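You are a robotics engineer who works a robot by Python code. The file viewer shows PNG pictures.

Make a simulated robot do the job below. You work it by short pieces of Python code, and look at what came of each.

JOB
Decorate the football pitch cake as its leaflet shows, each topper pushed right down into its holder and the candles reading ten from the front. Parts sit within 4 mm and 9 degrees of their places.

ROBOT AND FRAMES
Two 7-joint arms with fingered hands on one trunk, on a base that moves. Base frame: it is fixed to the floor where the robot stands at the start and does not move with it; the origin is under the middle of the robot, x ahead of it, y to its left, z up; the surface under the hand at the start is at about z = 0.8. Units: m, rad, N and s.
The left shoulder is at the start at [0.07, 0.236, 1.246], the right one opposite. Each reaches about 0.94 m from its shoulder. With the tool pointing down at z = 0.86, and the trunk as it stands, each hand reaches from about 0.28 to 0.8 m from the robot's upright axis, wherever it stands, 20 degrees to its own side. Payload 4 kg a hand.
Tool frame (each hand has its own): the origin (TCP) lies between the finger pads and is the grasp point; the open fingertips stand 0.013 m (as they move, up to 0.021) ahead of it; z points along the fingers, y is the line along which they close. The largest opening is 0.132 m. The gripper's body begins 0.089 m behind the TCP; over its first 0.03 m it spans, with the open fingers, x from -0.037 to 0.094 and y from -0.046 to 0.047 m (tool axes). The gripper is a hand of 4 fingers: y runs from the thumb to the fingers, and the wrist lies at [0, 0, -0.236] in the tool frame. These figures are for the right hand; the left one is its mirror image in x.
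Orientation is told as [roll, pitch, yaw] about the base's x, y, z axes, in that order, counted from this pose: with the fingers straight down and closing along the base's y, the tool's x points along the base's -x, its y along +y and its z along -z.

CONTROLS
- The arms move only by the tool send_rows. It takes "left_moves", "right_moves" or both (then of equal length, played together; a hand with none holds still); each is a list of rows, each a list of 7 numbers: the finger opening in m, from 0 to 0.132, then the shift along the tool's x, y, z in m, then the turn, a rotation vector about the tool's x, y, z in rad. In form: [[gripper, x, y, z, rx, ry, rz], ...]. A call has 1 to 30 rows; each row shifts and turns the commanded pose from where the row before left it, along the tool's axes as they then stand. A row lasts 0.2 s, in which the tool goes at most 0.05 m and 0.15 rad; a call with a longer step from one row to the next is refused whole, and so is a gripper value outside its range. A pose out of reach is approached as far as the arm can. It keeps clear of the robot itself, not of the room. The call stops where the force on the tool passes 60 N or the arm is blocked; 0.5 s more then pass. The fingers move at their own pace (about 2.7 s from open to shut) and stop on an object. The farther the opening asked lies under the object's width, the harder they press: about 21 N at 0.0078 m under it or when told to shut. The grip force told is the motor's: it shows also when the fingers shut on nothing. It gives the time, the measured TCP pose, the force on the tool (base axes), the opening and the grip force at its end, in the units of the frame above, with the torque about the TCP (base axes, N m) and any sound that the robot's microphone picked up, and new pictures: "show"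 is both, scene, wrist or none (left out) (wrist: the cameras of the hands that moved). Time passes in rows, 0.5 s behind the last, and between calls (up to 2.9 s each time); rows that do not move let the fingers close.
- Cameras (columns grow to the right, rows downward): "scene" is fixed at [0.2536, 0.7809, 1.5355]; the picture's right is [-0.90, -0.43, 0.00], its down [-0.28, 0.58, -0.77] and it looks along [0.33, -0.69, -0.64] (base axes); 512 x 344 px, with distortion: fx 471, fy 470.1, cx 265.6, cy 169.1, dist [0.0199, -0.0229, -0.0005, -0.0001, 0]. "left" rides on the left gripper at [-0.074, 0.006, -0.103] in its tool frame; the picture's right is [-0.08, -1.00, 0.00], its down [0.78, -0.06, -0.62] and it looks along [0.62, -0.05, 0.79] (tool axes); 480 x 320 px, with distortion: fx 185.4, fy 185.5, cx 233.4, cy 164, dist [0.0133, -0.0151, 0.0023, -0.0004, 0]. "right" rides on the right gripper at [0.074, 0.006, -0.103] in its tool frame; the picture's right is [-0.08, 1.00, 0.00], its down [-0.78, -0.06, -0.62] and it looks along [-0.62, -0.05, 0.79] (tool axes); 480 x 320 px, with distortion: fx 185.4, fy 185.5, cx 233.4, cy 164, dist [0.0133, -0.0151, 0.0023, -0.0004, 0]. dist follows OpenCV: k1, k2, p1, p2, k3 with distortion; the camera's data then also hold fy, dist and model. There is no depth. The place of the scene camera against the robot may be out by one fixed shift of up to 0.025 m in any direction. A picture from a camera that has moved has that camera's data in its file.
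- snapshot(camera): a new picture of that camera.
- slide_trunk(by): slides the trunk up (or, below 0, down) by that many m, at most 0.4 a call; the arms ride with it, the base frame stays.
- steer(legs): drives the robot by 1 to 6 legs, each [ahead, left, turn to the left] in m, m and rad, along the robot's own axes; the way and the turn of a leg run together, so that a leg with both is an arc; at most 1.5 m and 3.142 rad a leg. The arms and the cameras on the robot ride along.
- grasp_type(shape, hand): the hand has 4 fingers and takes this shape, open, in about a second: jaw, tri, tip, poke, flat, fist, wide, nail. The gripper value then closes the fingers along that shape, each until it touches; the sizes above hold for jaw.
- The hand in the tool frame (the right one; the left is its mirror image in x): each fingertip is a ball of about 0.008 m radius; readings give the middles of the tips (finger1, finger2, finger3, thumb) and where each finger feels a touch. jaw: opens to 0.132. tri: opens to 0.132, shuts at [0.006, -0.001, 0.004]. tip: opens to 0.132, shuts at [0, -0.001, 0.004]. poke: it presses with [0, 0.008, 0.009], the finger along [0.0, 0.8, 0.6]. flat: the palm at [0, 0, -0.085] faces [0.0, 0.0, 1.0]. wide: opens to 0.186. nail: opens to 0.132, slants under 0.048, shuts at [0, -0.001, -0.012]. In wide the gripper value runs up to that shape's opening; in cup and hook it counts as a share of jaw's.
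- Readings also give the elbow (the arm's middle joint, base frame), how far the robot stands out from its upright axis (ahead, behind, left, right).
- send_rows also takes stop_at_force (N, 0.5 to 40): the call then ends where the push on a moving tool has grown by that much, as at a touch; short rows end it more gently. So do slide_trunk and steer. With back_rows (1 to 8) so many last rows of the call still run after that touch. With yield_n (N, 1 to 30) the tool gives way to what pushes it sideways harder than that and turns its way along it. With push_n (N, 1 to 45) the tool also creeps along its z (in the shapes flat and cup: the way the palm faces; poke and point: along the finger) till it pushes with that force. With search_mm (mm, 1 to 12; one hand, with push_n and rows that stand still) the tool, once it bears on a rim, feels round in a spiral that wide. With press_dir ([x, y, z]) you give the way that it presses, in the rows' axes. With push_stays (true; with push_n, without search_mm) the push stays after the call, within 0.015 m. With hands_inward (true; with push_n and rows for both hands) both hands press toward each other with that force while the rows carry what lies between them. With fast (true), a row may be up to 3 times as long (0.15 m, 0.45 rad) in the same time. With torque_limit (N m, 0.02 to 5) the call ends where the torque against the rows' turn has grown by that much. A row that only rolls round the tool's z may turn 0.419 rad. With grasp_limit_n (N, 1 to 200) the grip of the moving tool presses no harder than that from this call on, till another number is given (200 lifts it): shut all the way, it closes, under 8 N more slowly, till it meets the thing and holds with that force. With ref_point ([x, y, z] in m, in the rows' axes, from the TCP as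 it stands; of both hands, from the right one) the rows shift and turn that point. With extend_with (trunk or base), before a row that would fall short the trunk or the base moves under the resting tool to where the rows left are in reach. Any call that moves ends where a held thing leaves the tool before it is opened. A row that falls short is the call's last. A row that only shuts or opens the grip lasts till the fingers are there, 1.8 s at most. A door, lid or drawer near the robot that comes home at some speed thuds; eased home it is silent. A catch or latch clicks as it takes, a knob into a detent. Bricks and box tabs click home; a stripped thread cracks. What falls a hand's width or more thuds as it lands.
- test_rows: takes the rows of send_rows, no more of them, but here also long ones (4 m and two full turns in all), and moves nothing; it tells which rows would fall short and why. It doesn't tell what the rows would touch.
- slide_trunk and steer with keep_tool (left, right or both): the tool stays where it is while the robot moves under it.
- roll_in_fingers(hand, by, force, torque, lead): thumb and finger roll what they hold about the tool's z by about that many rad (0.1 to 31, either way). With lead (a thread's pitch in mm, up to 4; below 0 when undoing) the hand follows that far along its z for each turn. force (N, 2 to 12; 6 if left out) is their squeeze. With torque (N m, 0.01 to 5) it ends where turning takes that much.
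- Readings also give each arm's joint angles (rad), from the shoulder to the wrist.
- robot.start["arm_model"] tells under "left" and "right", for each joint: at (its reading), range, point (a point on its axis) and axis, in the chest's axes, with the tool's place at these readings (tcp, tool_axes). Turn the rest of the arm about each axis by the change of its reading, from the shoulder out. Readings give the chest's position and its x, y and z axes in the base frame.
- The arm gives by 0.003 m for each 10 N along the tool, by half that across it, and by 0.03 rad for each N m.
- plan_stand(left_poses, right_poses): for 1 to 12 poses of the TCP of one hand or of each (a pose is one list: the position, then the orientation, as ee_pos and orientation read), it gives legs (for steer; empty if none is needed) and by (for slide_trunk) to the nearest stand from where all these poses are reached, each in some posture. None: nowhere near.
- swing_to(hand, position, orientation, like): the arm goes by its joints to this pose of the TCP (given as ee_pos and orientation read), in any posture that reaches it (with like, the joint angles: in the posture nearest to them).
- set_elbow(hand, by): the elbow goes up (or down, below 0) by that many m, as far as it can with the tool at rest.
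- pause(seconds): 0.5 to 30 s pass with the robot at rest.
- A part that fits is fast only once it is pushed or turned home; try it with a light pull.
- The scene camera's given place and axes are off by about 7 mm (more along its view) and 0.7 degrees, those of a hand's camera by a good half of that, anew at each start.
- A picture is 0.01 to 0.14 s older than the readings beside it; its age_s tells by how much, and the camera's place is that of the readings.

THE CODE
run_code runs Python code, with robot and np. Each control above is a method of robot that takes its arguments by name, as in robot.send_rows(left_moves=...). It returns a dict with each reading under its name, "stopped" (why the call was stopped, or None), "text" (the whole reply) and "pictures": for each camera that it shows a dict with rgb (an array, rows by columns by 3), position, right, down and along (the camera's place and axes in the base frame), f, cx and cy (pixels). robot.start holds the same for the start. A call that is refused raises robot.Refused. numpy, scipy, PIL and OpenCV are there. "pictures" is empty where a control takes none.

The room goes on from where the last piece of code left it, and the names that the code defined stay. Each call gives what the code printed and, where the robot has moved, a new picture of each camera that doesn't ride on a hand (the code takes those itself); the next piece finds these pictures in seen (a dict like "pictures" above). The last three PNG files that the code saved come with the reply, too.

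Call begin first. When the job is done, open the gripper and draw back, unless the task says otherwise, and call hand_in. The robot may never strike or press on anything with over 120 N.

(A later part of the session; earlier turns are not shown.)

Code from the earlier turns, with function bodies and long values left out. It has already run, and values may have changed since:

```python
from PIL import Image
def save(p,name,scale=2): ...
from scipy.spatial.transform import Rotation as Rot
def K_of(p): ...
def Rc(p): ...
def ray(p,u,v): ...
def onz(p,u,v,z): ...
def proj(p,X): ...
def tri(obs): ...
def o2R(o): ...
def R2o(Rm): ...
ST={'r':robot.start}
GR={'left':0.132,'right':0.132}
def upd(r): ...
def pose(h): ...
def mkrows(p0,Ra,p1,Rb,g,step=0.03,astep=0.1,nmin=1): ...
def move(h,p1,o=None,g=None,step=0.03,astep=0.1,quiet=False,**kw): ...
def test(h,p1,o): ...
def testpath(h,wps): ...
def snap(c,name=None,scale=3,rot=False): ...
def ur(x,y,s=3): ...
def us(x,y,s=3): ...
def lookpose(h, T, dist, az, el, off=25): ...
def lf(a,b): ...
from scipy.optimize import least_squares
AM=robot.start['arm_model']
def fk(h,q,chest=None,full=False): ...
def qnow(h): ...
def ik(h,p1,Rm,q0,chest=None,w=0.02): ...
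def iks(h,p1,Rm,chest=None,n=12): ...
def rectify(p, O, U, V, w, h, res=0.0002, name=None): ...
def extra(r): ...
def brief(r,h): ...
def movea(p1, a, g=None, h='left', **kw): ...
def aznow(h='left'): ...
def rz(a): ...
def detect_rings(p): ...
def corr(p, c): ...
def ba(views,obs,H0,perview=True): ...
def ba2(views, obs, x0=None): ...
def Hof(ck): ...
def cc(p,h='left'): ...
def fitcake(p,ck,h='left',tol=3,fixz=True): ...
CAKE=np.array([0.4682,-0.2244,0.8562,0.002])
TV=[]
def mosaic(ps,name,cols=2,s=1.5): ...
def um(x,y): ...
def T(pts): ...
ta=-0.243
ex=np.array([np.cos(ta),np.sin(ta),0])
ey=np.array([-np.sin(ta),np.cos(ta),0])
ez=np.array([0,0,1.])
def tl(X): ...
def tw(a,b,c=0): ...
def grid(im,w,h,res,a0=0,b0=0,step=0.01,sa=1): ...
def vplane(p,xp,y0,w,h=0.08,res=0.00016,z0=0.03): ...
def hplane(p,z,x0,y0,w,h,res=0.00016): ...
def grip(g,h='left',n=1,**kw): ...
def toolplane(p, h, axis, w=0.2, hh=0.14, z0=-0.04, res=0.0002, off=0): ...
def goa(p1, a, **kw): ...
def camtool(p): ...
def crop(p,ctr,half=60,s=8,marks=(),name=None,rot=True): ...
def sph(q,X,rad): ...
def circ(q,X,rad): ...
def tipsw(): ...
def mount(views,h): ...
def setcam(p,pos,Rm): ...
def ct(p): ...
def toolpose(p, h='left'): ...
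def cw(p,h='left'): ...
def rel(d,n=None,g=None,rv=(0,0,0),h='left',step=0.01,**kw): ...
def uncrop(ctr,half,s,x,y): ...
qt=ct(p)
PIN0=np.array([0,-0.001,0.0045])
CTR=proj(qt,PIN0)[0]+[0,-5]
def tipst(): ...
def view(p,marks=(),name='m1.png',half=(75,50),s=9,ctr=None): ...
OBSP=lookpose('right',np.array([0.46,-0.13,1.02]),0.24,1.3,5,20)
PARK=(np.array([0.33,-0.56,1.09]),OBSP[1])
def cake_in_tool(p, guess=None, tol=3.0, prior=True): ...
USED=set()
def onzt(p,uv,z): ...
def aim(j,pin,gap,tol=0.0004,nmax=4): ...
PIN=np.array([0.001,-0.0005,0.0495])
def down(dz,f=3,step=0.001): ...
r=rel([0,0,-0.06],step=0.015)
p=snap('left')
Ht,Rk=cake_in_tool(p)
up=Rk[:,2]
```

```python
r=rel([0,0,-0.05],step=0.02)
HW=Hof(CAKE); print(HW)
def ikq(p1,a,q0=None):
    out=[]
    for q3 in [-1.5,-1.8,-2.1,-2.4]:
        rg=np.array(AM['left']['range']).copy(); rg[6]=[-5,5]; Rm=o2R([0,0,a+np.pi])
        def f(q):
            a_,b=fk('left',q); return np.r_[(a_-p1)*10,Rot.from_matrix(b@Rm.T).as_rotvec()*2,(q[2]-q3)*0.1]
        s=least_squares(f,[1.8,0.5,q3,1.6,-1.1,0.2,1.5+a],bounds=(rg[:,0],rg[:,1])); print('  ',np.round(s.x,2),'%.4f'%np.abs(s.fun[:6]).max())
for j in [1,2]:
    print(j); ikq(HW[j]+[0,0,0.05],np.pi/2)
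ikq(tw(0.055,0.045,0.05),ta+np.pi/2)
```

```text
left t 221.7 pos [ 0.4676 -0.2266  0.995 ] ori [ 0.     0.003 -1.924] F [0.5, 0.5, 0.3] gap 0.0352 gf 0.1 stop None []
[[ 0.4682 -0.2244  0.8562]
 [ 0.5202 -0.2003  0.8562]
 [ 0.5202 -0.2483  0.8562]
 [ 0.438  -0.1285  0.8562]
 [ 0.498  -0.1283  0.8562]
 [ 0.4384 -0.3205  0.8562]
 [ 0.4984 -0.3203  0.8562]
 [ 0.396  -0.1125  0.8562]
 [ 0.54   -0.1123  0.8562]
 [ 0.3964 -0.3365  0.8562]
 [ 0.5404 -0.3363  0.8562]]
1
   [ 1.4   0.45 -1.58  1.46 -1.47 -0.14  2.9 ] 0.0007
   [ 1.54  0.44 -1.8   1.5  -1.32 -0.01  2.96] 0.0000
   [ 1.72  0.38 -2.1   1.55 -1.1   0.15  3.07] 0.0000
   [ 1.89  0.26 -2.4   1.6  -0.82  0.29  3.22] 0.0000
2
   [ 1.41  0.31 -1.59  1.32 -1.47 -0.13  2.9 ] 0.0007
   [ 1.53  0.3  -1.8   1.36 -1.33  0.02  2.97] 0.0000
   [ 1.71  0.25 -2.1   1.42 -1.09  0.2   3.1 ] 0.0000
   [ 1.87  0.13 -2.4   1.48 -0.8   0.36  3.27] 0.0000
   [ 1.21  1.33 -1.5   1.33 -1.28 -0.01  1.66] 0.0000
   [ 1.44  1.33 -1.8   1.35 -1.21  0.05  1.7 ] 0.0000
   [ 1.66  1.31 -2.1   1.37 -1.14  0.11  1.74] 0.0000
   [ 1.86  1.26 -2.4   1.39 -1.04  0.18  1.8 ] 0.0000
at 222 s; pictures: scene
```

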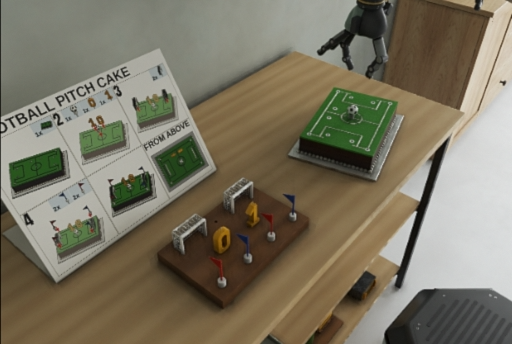

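```python
print(ST['r']['left_fingertips'])
def vplane(p,xp,y0,w,h=0.08,res=0.00016,z0=0.03):
    return grid(rectify(cw(p),tw(xp,y0,z0),-ey,ez,w,h,res),w,h,res,y0,z0,sa=-1)
def hplane(p,z,x0,y0,w,h,res=0.00016):
    return grid(rectify(cw(p),tw(x0,y0,z),-ey,ex,w,h,res),w,h,res,y0,x0,sa=-1)
r=goa([0.5,0.05,1.0],-0.3)
p1,Rm=lookpose('left',tw(0.055,0,0.03),0.2,ta,35,15); print(p1,test('left',p1,Rm)[:60])
r=move('left',p1+[0,0,0.04],Rm); r=upd(robot.grasp_type(shape='jaw',hand='left')); GR['left']=0.132
r=move('left',p1,Rm); pf=snap('left','left.png',2,True)
Image.fromarray(np.vstack([vplane(pf,0.049,0,0.22),vplane(TV[2],0.061,0,0.22)])).save('m1.png')
```

```text
[[-0.0229, 0.102, -0.0116], [0.0005, 0.026, 0.005], [0.0235, 0.1031, -0.0123], [0.0001, -0.0267, 0.0042]]
[0.5186 0.2444 0.9379] every row is in reach
left fingertips at the last pose, as n
left t 227.9 pos [0.5157 0.2432 0.9785] ori [-0.001  0.698  2.901] F [0.4, -0.5, -0.7] gap 0.0352 gf 0.1 stop None []
left t 229.7 pos [0.5191 0.2445 0.9368] ori [0.001 0.697 2.892] F [-0.4, 1.0, -0.6] gap 0.1322 gf 0.0 stop None []
at 230 s; pictures: scene, left.png, m1.png
```

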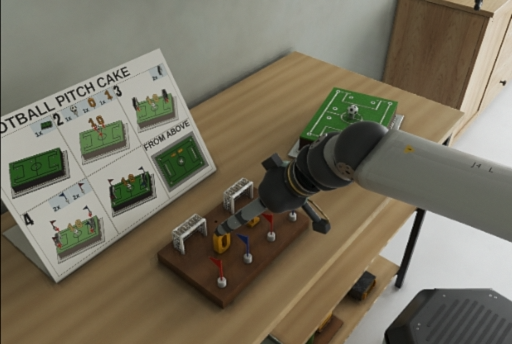

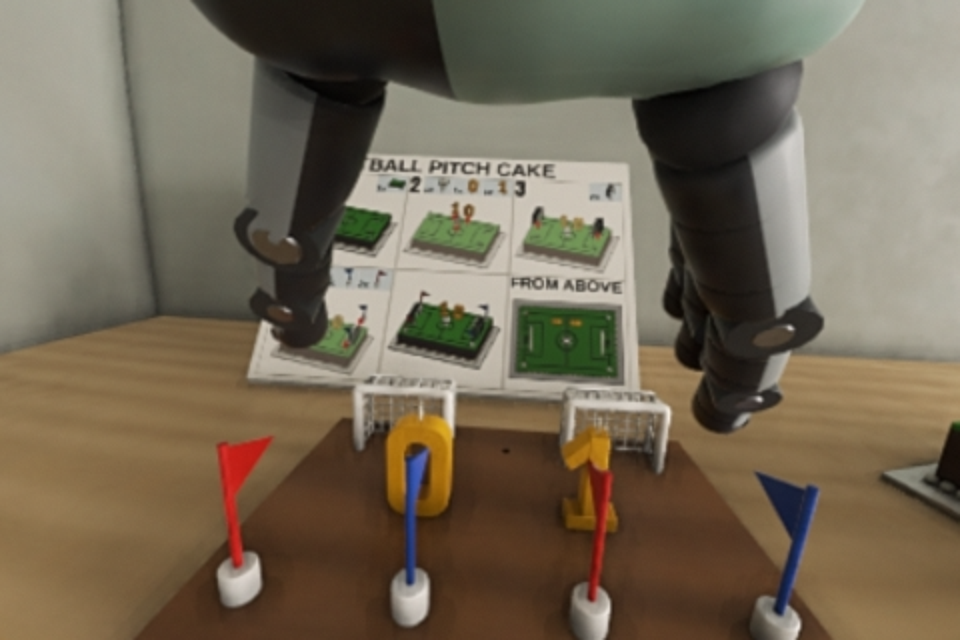

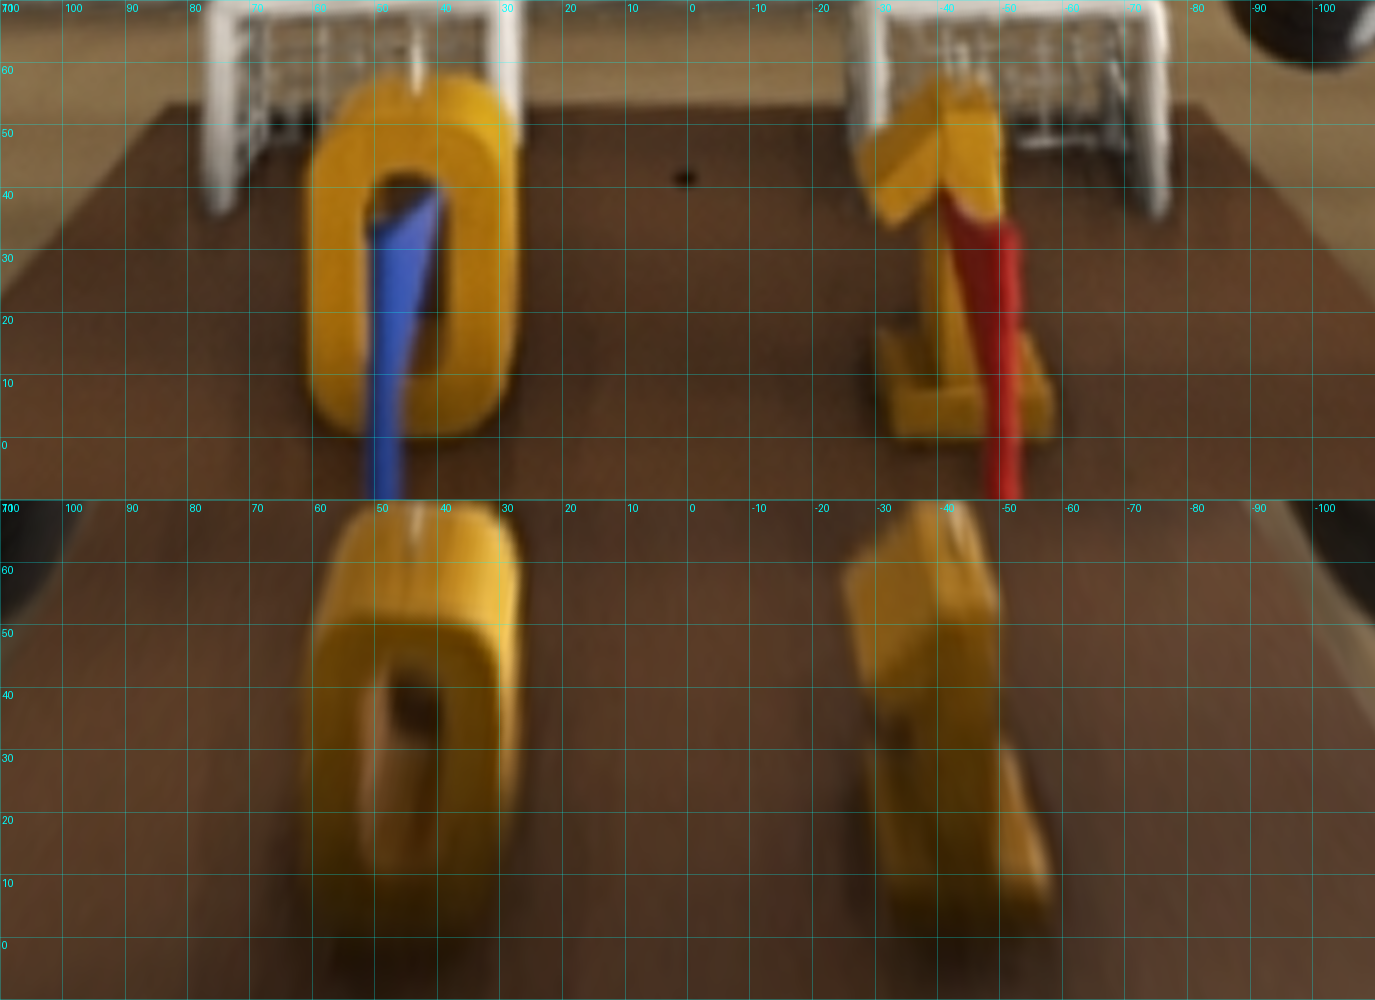

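```python
r=move('left',[0.53,0.25,1.0],[0,0,ta+np.pi])
r=upd(robot.grasp_type(shape='tip',hand='left')); r=grip(0.024,n=3,grasp_limit_n=12)
G0=tw(0.055,0.047,0.0455); aC=ta-np.pi/2
r=goa(G0+[0,0,0.1],aC); r=goa(G0+[0,0,0.045],aC); brief(r,'left'); print(r['left_fingertips'])
def box(q,O,U,V,a0,a1,b0,b1):
    return proj(q,np.array([O+U*a+V*b for a,b in [(a0,b0),(a1,b0),(a1,b1),(a0,b1),(a0,b0)]]))
p=snap('left'); q=cw(p)
def candlemarks(q,y,w=0.017):
    return [(box(q,tw(0.055,y,0.051),ex,ey,-0.006,0.006,-w/2,w/2),'cyan'),(box(q,tw(0.055,y+w,0.0),ex,ez,-0.006,0.006,0.01,0.04),'cyan'),(proj(q,np.array([tw(0.055,y,0.051),tw(0.055,y,0.059)])),'red')]
view(p,candlemarks(q,0.045)+[(sph(qt,x,0.008),'yellow') for x in tipst()],half=(90,60),s=8,ctr=CTR+[0,-10]);
```

```text
left t 232.8 pos [0.5324 0.2499 1.0025] ori [ 0.001 -0.001  2.9  ] F [0.4, -1.1, 0.1] gap 0.1322 gf 0.0 stop None []
left t 241.2 pos [0.5683 0.2743 0.914 ] ori [-0.003  0.006  1.331] F [0.1, -0.4, 1.5] gap 0.0254 gf 0.1 stop None []
[[-0.023, 0.1023, -0.0125], [0.0003, 0.0202, 0.0047], [0.023, 0.1036, -0.0117], [0.0008, -0.0224, 0.0028]]
at 241 s; pictures: scene, m1.png
```

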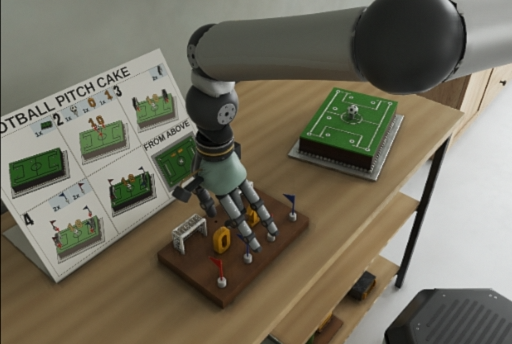

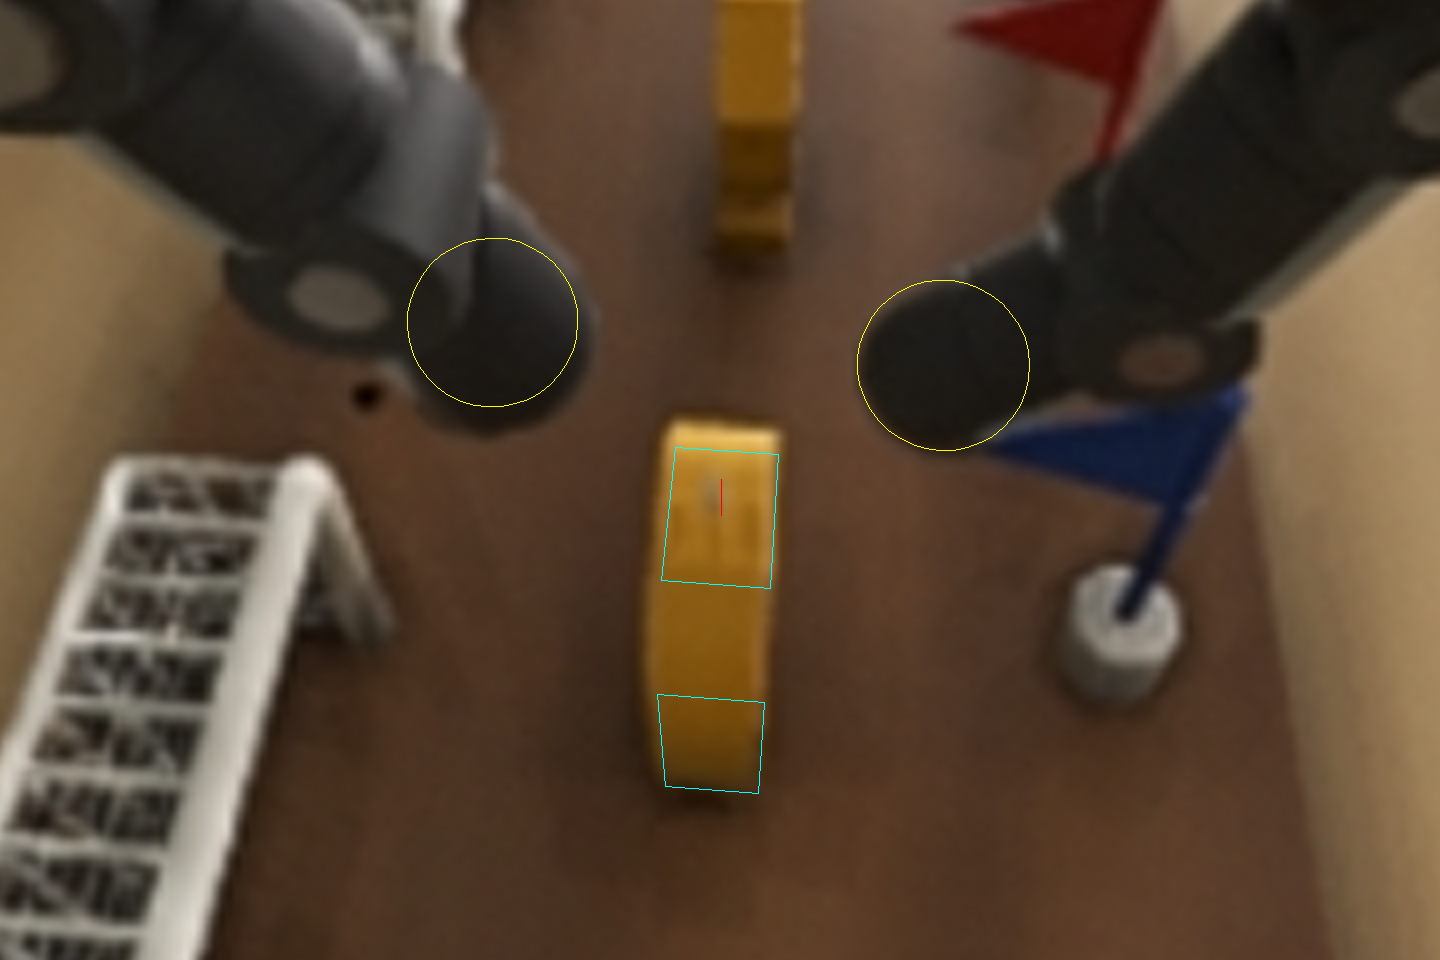

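```python
def togo(G,p,at=PIN0):
    t,Rt=toolpose(p); return Rt.T@(G-t)-at
def level(p,a):
    # small turn that makes the tool vertical with camera azimuth a
    t,Rt=toolpose(p); return Rot.from_matrix(Rt.T@o2R([0,0,a+np.pi])).as_rotvec()
G0=tw(0.0556,0.047,0.0455)
e=togo(G0,p); print(e,level(p,aC))
r=rel([e[0],e[1],0.01],rv=level(p,aC))
r=rel([0,0,e[2]-0.01],step=0.004,stop_at_force=2.5)
p=snap('left'); q=cw(p); print(togo(G0,p))
view(p,candlemarks(q,0.045)+[(sph(qt,x,0.008),'yellow') for x in tipst()],half=(90,60),s=8,ctr=CTR+[0,-10]);
```

```text
[-0.0007 -0.0002  0.0397] [-0.0034 -0.0046  0.0034]
left t 242.6 pos [0.5686 0.2756 0.9045] ori [-0.003  0.006  1.331] F [1.0, -0.1, 0.7] gap 0.0254 gf 0.1 stop None []
left t 244.6 pos [0.5689 0.2745 0.8757] ori [-0.003  0.006  1.331] F [-0.2, 0.1, -0.4] gap 0.0254 gf 0.1 stop None []
[0.0002 0.0007 0.0014]
at 245 s; pictures: scene, m1.png
```

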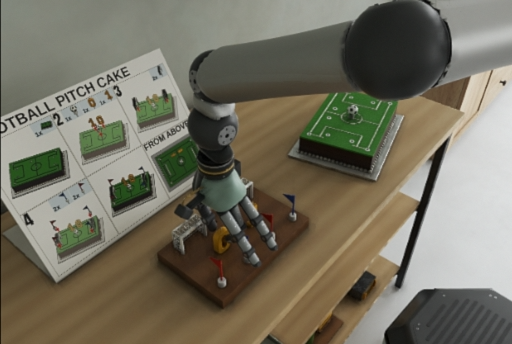

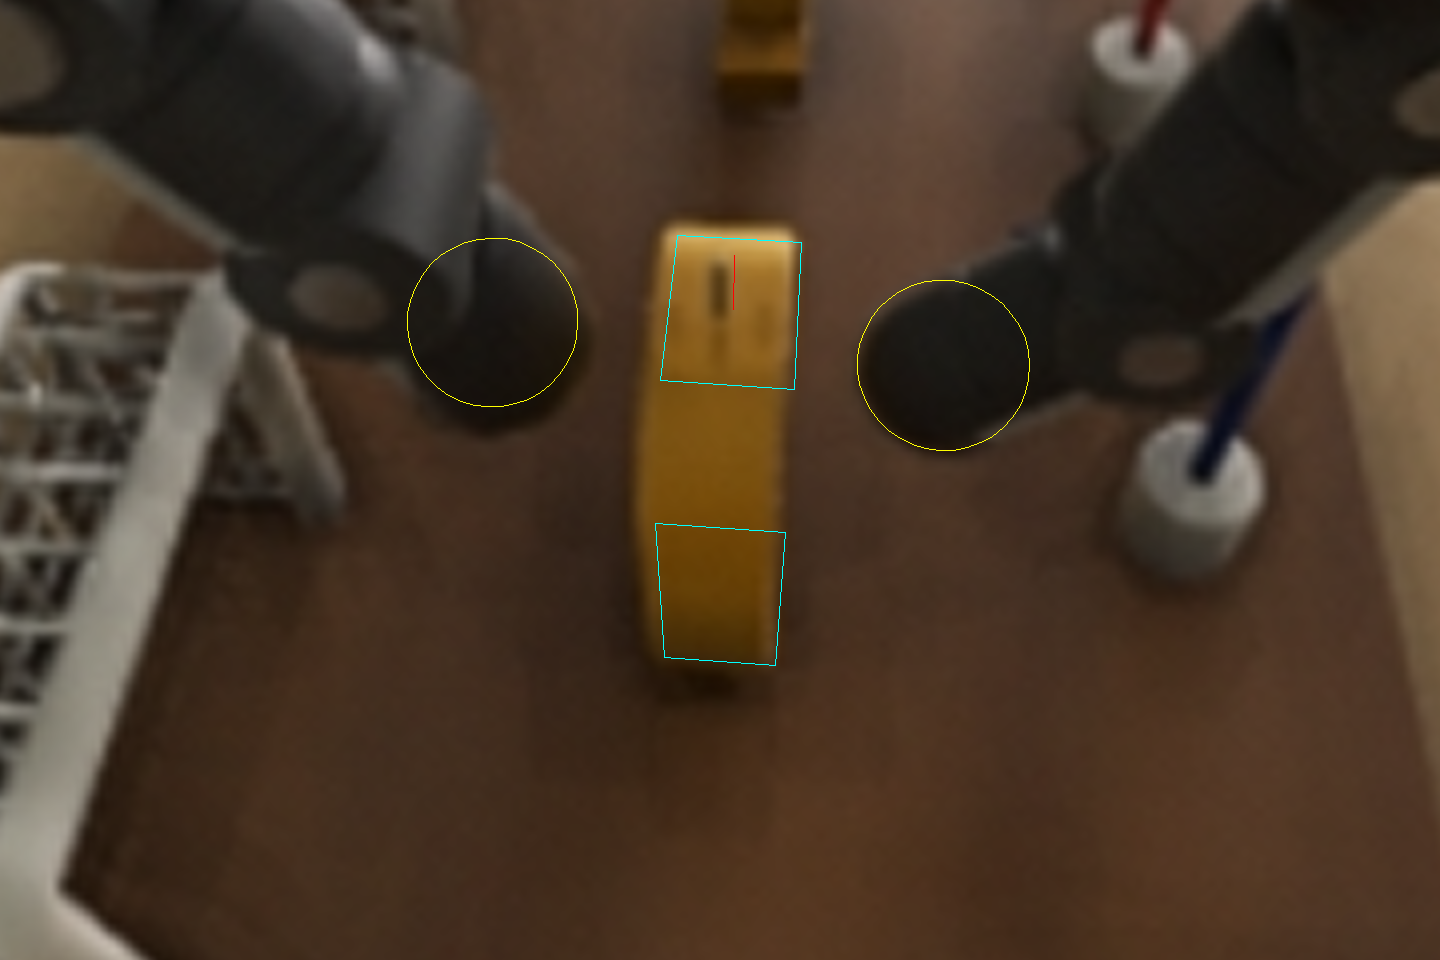

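```python
r=rel([0,0,0.0008],n=1,stop_at_force=2.5)
def close(g,lim):
    r=grip(g,n=1,grasp_limit_n=lim); r=grip(g,n=3)
    print([l for l in r['text'].split('\n') if l.startswith('left_') and not l.startswith(('left_j','left_elb'))],extra(r)); return r
r=close(0.004,12)
pc1=snap('left'); zpick=toolpose(pc1)[0][2]
r=rel([0,0,-0.009],n=5)
r=rel([0,0,-0.02],n=5)
pc2=snap('left')
Image.fromarray(np.hstack([view(pc1,[],None,(45,55),8,CTR+[0,-15]),view(pc2,[],None,(45,55),8,CTR+[0,-15])])).save('m1.png')
```

```text
left t 245.2 pos [0.5689 0.2752 0.8747] ori [-0.003  0.006  1.331] F [-0.8, -0.1, -0.3] gap 0.0254 gf 0.0 stop None []
['left_ee_pos: [0.569, 0.2751, 0.8746]', 'left_orientation: [-0.003, 0.006, 1.331]', 'left_ft_force: [0.0, -0.8, -1.1]', 'left_mean force: [-0.11, -0.04, -0.07]', 'left_wrist_torque: [-0.02, 0.0, -0.02]', 'left_finger_gap: 0.0111', 'left_grip_force: 11.6', 'left_shape: tip', 'left_fingertips: [[-0.0231, 0.0793, 0.0033], [-0.0003, 0.0116, 0.0042], [0.023, 0.078, 0.003], [0.0005, -0.013, 0.0028]]', 'left_touch: [-, [-0.0007, 0.0068, 0.0044], -, [-0.0003, -0.0056, 0.0025]]'] []
left t 249.1 pos [0.5698 0.2753 0.8849] ori [-0.003  0.006  1.331] F [-0.6, 0.2, -0.1] gap 0.0111 gf 11.8 stop None []
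left t 250.4 pos [0.5692 0.2741 0.9055] ori [-0.003  0.006  1.331] F [1.1, -0.9, 0.2] gap 0.0111 gf 11.9 stop None []
at 250 s; pictures: scene, m1.png
```

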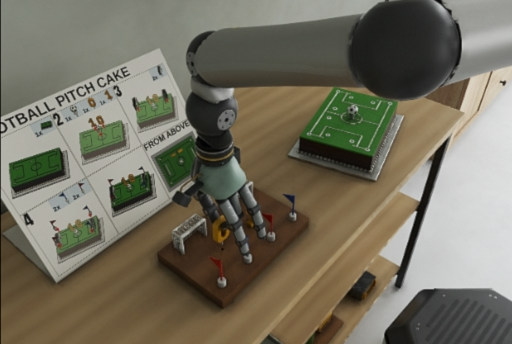

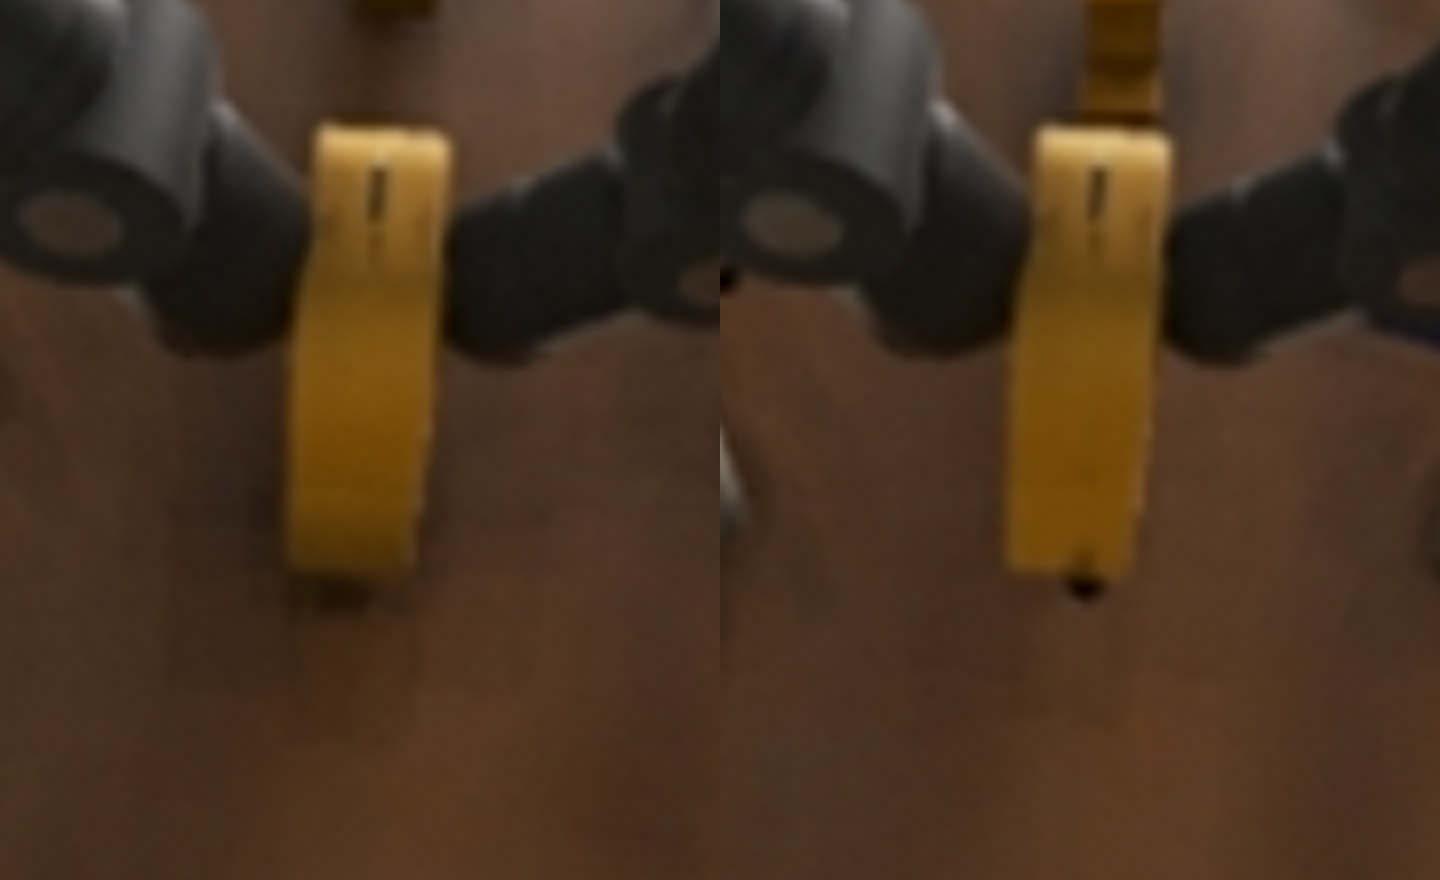

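```python
uv=uncrop(CTR+[0,-15],(45,55),8,365,586); t,Rt=toolpose(pc2); Xh=onz(cw(pc2),*uv,0.8237); print('hole',tl(Xh),Rt.T@(Xh-t),zpick,t)
r=rel([0,0,-0.08],step=0.02)
def inspect(zc=0.02,hh=0.11,w=0.08,aa=(1.3-np.pi,-0.27),res=0.00012):
    Ts=np.array([0.462,-0.11,1.045+zc])
    goa([0.5,0.03,Ts[2]],aa[0])
    move('right',*OBSP,quiet=True)
    out=[];ims=[]
    for a in aa:
        goa(Ts,a); pr=snap('right'); ax=1 if abs(np.sin(a-1.3))<0.5 else 0
        ims.append(toolplane(pr,'right',ax,w,hh,zc,res)); out.append((pr,pose('left'),snap('left')))
    Image.fromarray(np.hstack(ims)).save('m1.png')
    return out
INS=inspect(0.03)
```

```text
hole [ 0.0558  0.0451 -0.0008] [0.0014 0.0001 0.0817] 0.8749491650909867 [0.5687 0.2741 0.9054]
left t 251.7 pos [0.5695 0.2751 0.9861] ori [ 0.    -0.001  1.321] F [0.5, 0.0, -0.9] gap 0.011 gf 11.8 stop None []
at 263 s; pictures: scene, m1.png
```

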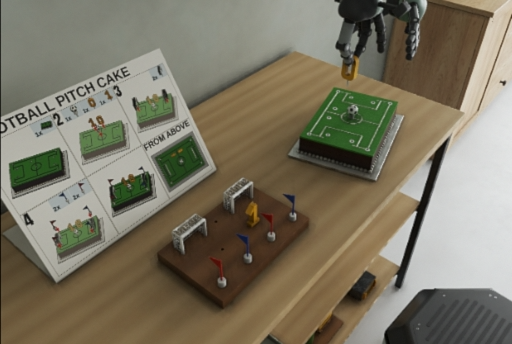

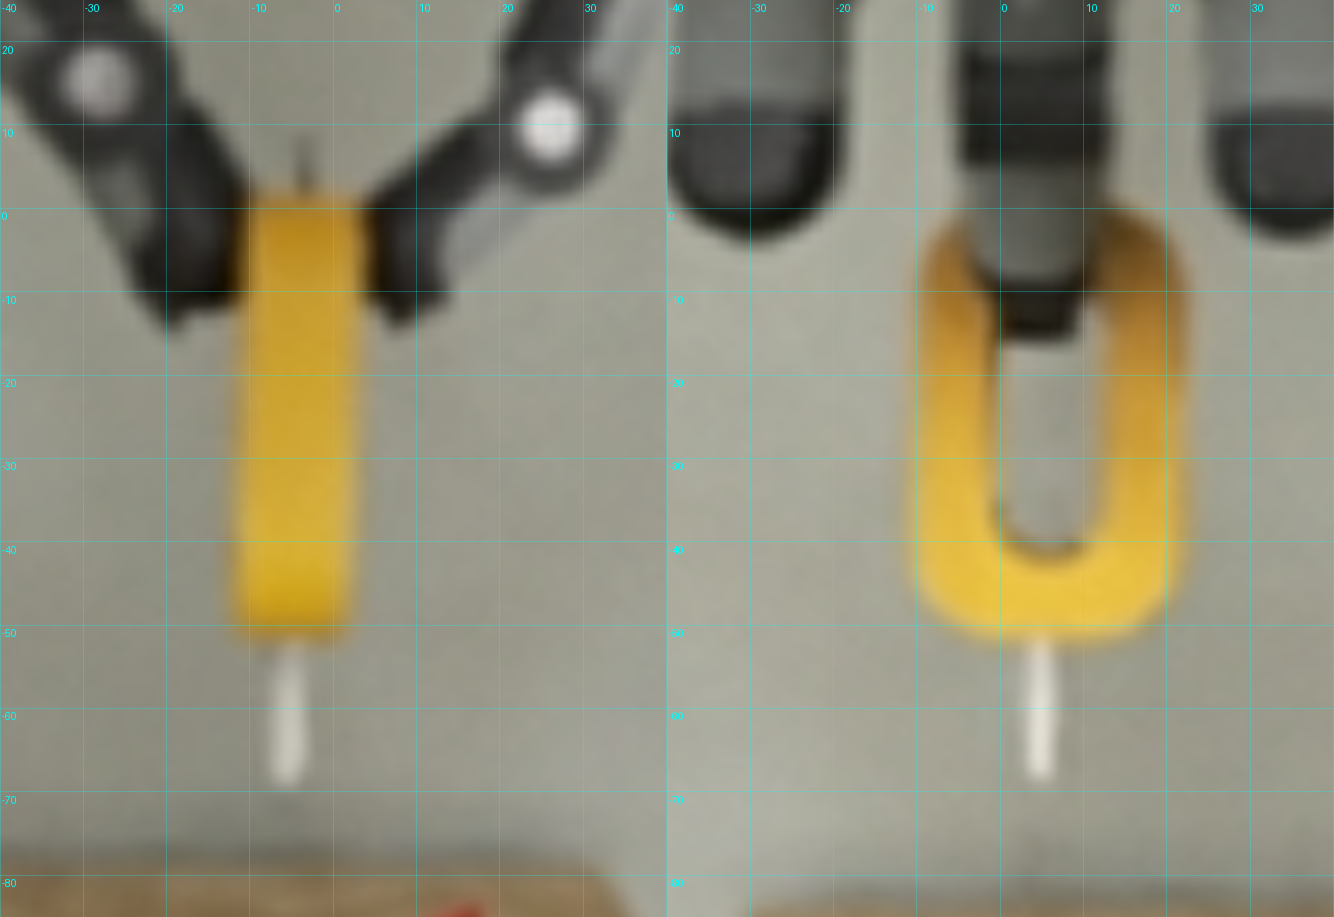

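```python
p=INS[1][2]
def candle_model(top,tip):
    z=(tip-top); z=z/np.linalg.norm(z); x=np.array([1.,0,0]); x=x-z*(x@z); x/=np.linalg.norm(x); y=np.cross(z,x); return x,y,z
def zero_marks(top,tip):
    x,y,z=candle_model(top,tip); m=[]
    t=np.linspace(0,np.pi/2,8); rr=0.012
    prof=[(-0.0165+rr-rr*np.sin(a),rr-rr*np.cos(a)) for a in t]+[(-0.0165+rr-rr*np.cos(a),0.052-rr+rr*np.sin(a)) for a in t]
    prof=[(-a,b) for a,b in prof[7::-1]]+prof
    for s in (-1,1): m.append((proj(qt,np.array([top+x*a+z*b+y*s*0.0062 for a,b in prof])),'cyan'))
    m.append((proj(qt,np.array([top,top-z*0.007])),'red')); m.append((proj(qt,tip),'white'))
    return m
top=np.array([0.0022,-0.0005,-0.001]); tip=np.array([0.0008,-0.0026,0.0685])
Image.fromarray(np.hstack([view(pc2,zero_marks(top,tip),None,(35,50),10,CTR+[0,-12]),view(p,zero_marks(top,tip),None,(35,50),10,CTR+[0,-12])])).save('m1.png')
```

```text
at 263 s; pictures: m1.png
```

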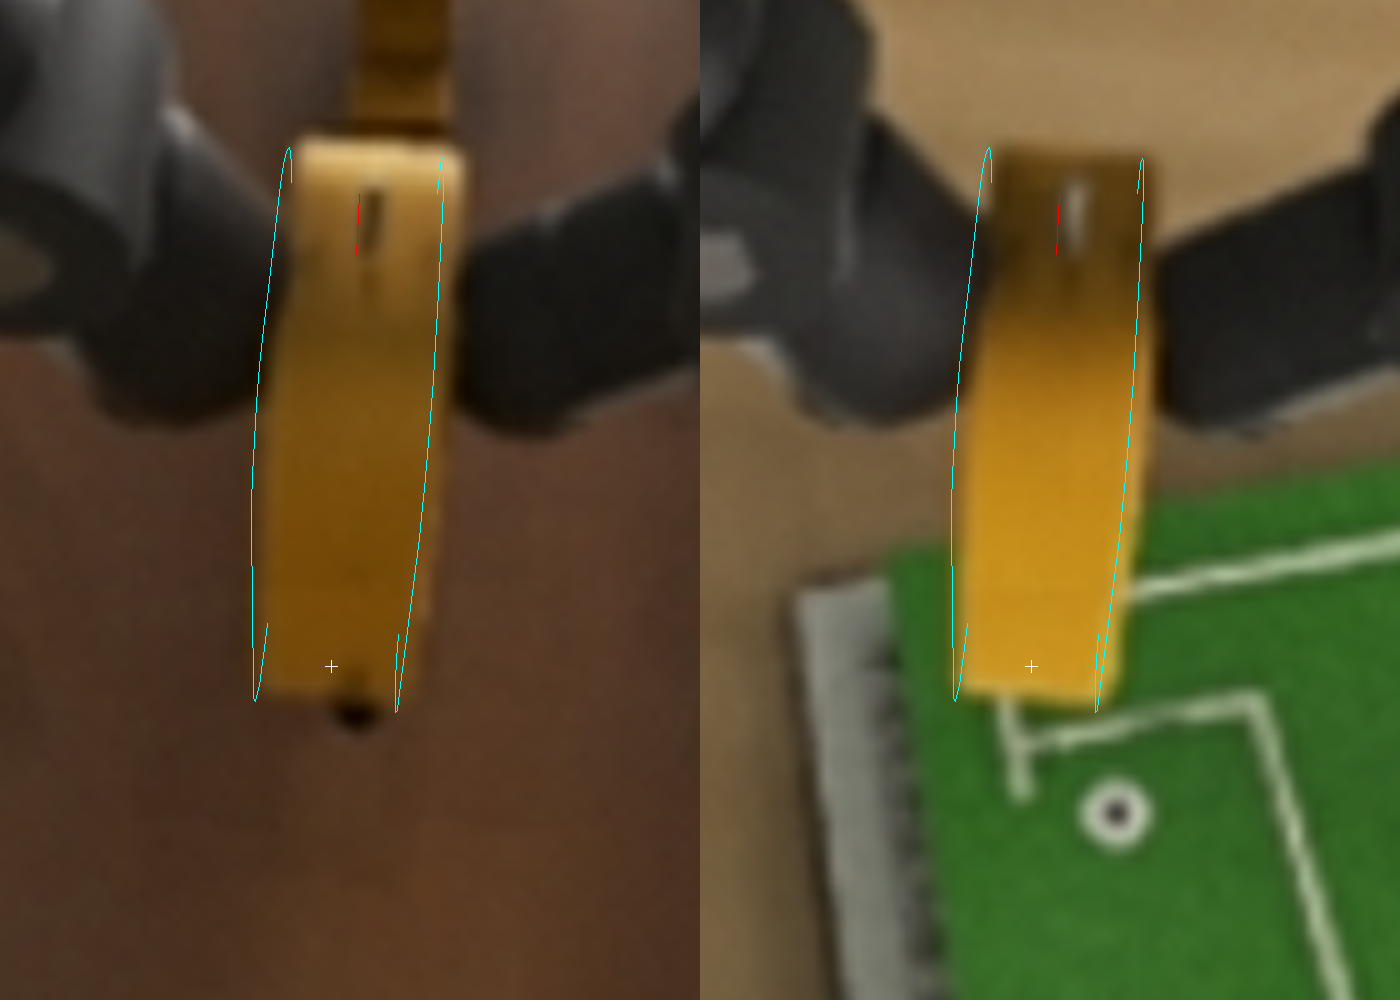

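```python
move('right',*PARK,quiet=True)
def part_R(axis,yaw=0):
    z=np.array(axis,float); z/=np.linalg.norm(z); x=np.array([np.cos(yaw),np.sin(yaw),0]); x=x-z*(x@z); x/=np.linalg.norm(x); return np.stack([x,np.cross(z,x),z],1)
def hover(Xw,a,pin,Rp,hgt):
    Rw=o2R([0,0,a+np.pi])@Rp.T
    r=move('left',Xw+[0,0,hgt]-Rw@pin,Rw,step=0.02); return r
def refresh_cake(p,tol=4):
    global CAKE
    o=cake_in_tool(p,tol=tol)
    if o is None: print('CAKE NOT FOUND'); return None
    Ht,Rk=o; t,Rt=toolpose(p); Rw=Rt@Rk; ck=np.r_[t+Rt@Ht[0],np.arctan2(Rw[1,0],Rw[0,0])]; print('cake',ck,'vs',CAKE); return ck
top=np.array([0.0022,0.0004,-0.001]); PIN=np.array([0.001,-0.0017,0.0685]); RP=part_R(PIN-top)
aK=CAKE[3]-np.pi/2
r=goa([0.5,-0.2,1.03],aK)
r=hover(HW[2],aK,PIN,RP,0.06)
p=snap('left','left.png',2,True); refresh_cake(p)
```

```text
left t 271.4 pos [ 0.5215 -0.2449  0.9855] ori [0.031 0.007 1.577] F [-0.6, 0.7, 0.0] gap 0.0104 gf 12.0 stop None []
holes [1, 2, 5, 9] rms 0.02 dv [-1.5 -0.2 -0.1  0.4 -0.2  1.1]
cake [ 0.4684 -0.2229  0.8562  0.0009] vs [ 0.4682 -0.2244  0.8562  0.002 ]
at 271 s; pictures: scene, left.png
```

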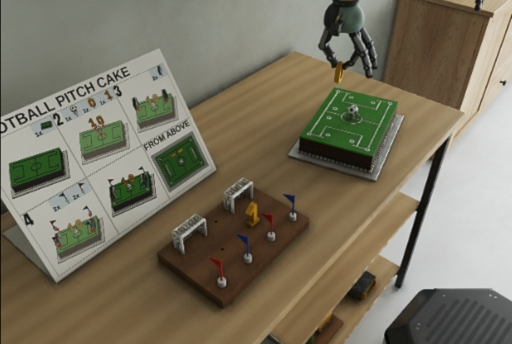

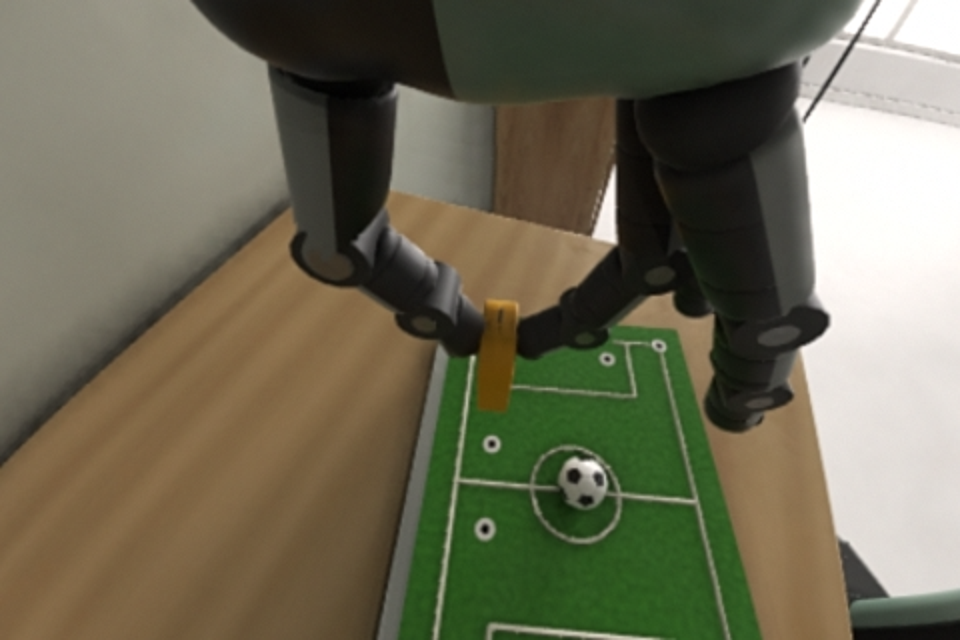

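```python
def meanF():
    r2=upd(robot.pause(seconds=0.5)); return np.array(r2.get('left_mean force'))
def feed(j,pin,total,step=0.004,f=2.5,recentre=True):
    done=0
    while done<total-1e-6:
        p=snap('left'); o=cake_in_tool(p)
        if o is None: print('lost cake'); return p
        Ht,Rk=o; up=Rk[:,2]; e=Ht[j]-pin; hgt=-(e@up); lat=e+up*hgt
        print('  pin height %.1f lateral'%(hgt*1000),np.round(lat[:2]*1000,2))
        if np.linalg.norm(lat)>0.003: print('too far off'); return p
        d=-up*min(step,total-done)+(lat if recentre and np.linalg.norm(lat)>0.0004 else 0)
        r=upd(robot.send_rows(left_moves=[[GR['left']]+[float(v) for v in d/4]+[0,0,0]]*4,stop_at_force=f)); done+=step
        F=meanF(); print('  z',ST['r']['left_ee_pos'][2],'F',F,'gap',r['left_finger_gap'],'STOP' if r['stopped'] else '',[x for x in extra(r) if not x.startswith('stopped in row')])
        if r['stopped'] or F[2]>1.5: break
    p=snap('left'); o=cake_in_tool(p)
    if o is not None:
        Ht,Rk=o; up=Rk[:,2]; e=Ht[j]-pin; hgt=-(e@up); print('end: pin height %.1f lateral'%(hgt*1000),np.round((e+up*hgt)[:2]*1000,2),'up',up)
    return p
p,Ht=aim(2,PIN,0.02,nmax=2)
p,Ht=aim(2,PIN,0.005)
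p=feed(2,PIN,0.012)
view(p,zero_marks(top,PIN),'m1.png',(60,50),9,CTR+[0,-20]);
```

```text
holes [1, 2, 5, 9] rms 0.02 dv [-1.5 -0.2 -0.1  0.4 -0.2  1.1]
err mm [ 0.49 -0.75 40.89]
left t 273.7 pos [ 0.5194 -0.2458  0.9439] ori [0.03  0.01  1.577] F [-0.5, 0.4, -0.5] gap 0.0094 gf 11.8 stop None []
holes [1, 10] rms 0.00 dv [-0.6  0.1 -0.3  0.1  0.3 -0.5]
err mm [ 0.47 -1.31 -1.6 ]
holes [1, 10] rms 0.00 dv [-0.6  0.1 -0.3  0.1  0.3 -0.5]
err mm [ 0.32 -1.75 13.41]
left t 274.8 pos [ 0.5233 -0.2465  0.9306] ori [0.03  0.01  1.577] F [0.5, -0.1, -0.3] gap 0.0094 gf 11.9 stop None []
holes [1, 10] rms 0.00 dv [-0.6 -1.   0.2 -0.1 -0.2  1.3]
err mm [-0.99  1.04  0.96]
left t 275.3 pos [ 0.521  -0.2467  0.9297] ori [0.03  0.01  1.577] F [-0.1, 0.1, -1.2] gap 0.0105 gf 12.7 stop None []
holes [1, 6, 10] rms 0.03 dv [ 0.1 -0.2 -0.3 -0.4 -0.1  1.4]
err mm [-0.19 -0.37 -0.22]
left t 275.6 pos [ 0.5211 -0.2467  0.9299] ori [0.03  0.01  1.577] F [0.3, -0.2, -0.5] gap 0.0105 gf 11.7 stop None []
holes [1, 6, 10] rms 0.10 dv [ 0.2 -0.3 -0.3 -1.8 -0.4  1.4]
err mm [-0.08 -0.33 -0.05]
holes [1, 6, 10] rms 0.10 dv [ 0.2 -0.3 -0.4 -1.8 -0.4  1.6]
  pin height 4.9 lateral [-0.08 -0.32]
  z 0.9265 F [-0.29 -0.11 -0.03] gap 0.0105  []
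holes [1, 6, 10] rms 0.04 dv [-0.6 -0.2 -0.5 -0.7  0.2  0.1]
  pin height 1.9 lateral [ 0.65 -0.2 ]
  z 0.9241 F [0.25 0.3  0.57] gap 0.0107  []
holes [1, 6, 10] rms 0.03 dv [-0.3 -1.  -0.8 -0.2  0.7  0.9]
  pin height -1.0 lateral [-0.72 -0.24]
  z 0.9237 F [-0.36 -0.06  1.41] gap 0.0107 STOP []
holes [1, 6, 10] rms 0.04 dv [-0.3 -1.  -0.6 -0.3  0.5  1.2]
end: pin height -1.1 lateral [-0.73 -0.2 ] up [ 0.0102  0.0294 -0.9995]
at 281 s; pictures: scene, m1.png
```

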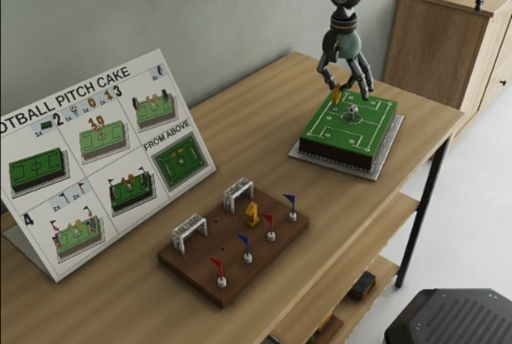

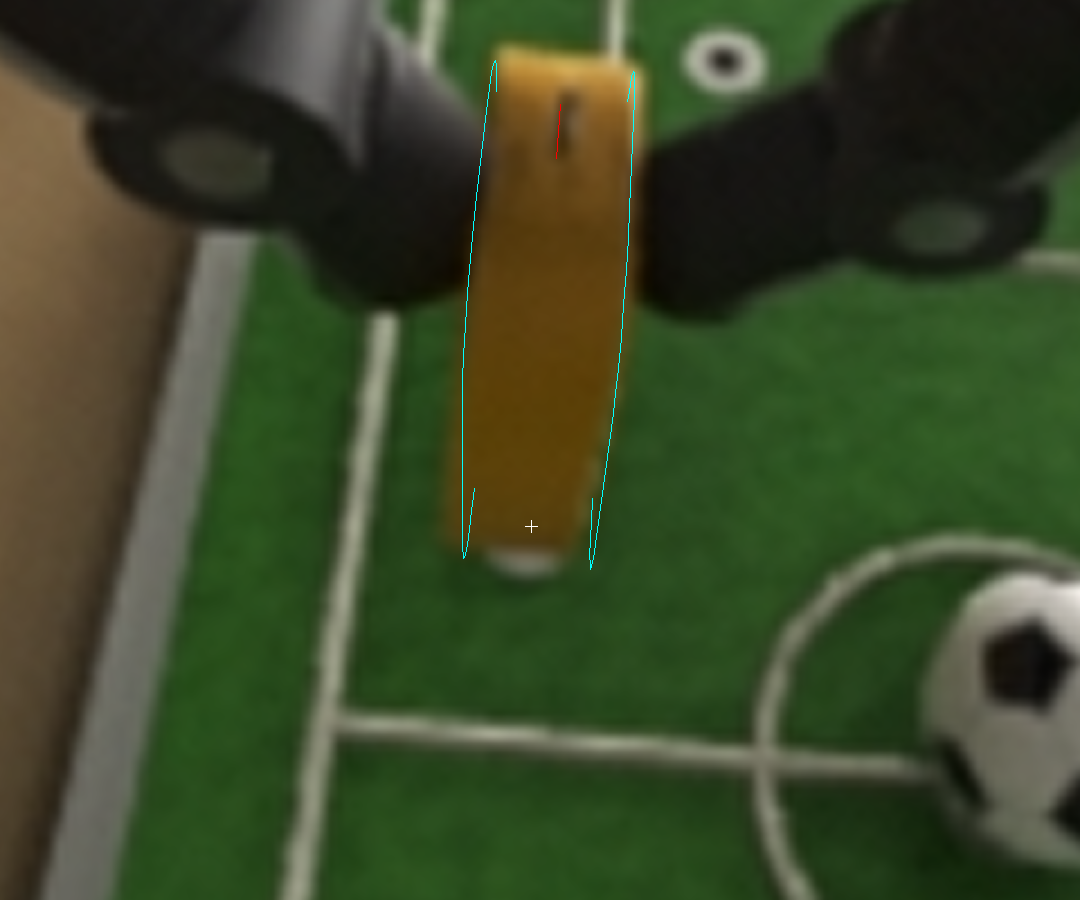

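```python
pstop=p
r=rel([0,0,-0.012],n=4); print(r['left_fingertips'],[l for l in r['text'].split('\n') if 'touch' in l])
p=snap('left'); r=upd(robot.pause(seconds=6)); p2=snap('left')
Image.fromarray(np.hstack([view(x,zero_marks(top,PIN),None,(24,50),10,CTR+[0,-15]) for x in [pstop,p,p2]])).save('m1.png')
```

```text
left t 281.9 pos [ 0.521  -0.2449  0.9339] ori [0.03  0.01  1.577] F [0.2, -0.1, -1.0] gap 0.0107 gf 12.7 stop None []
[[-0.0233, 0.0774, 0.0041], [-0.0002, 0.0118, 0.0042], [0.023, 0.078, 0.003], [0.0005, -0.0128, 0.0023]] ['left_touch: [-, [-0.0008, 0.0062, 0.0042], -, [0.0001, -0.0057, 0.0036]]']
at 288 s; pictures: scene, m1.png
```

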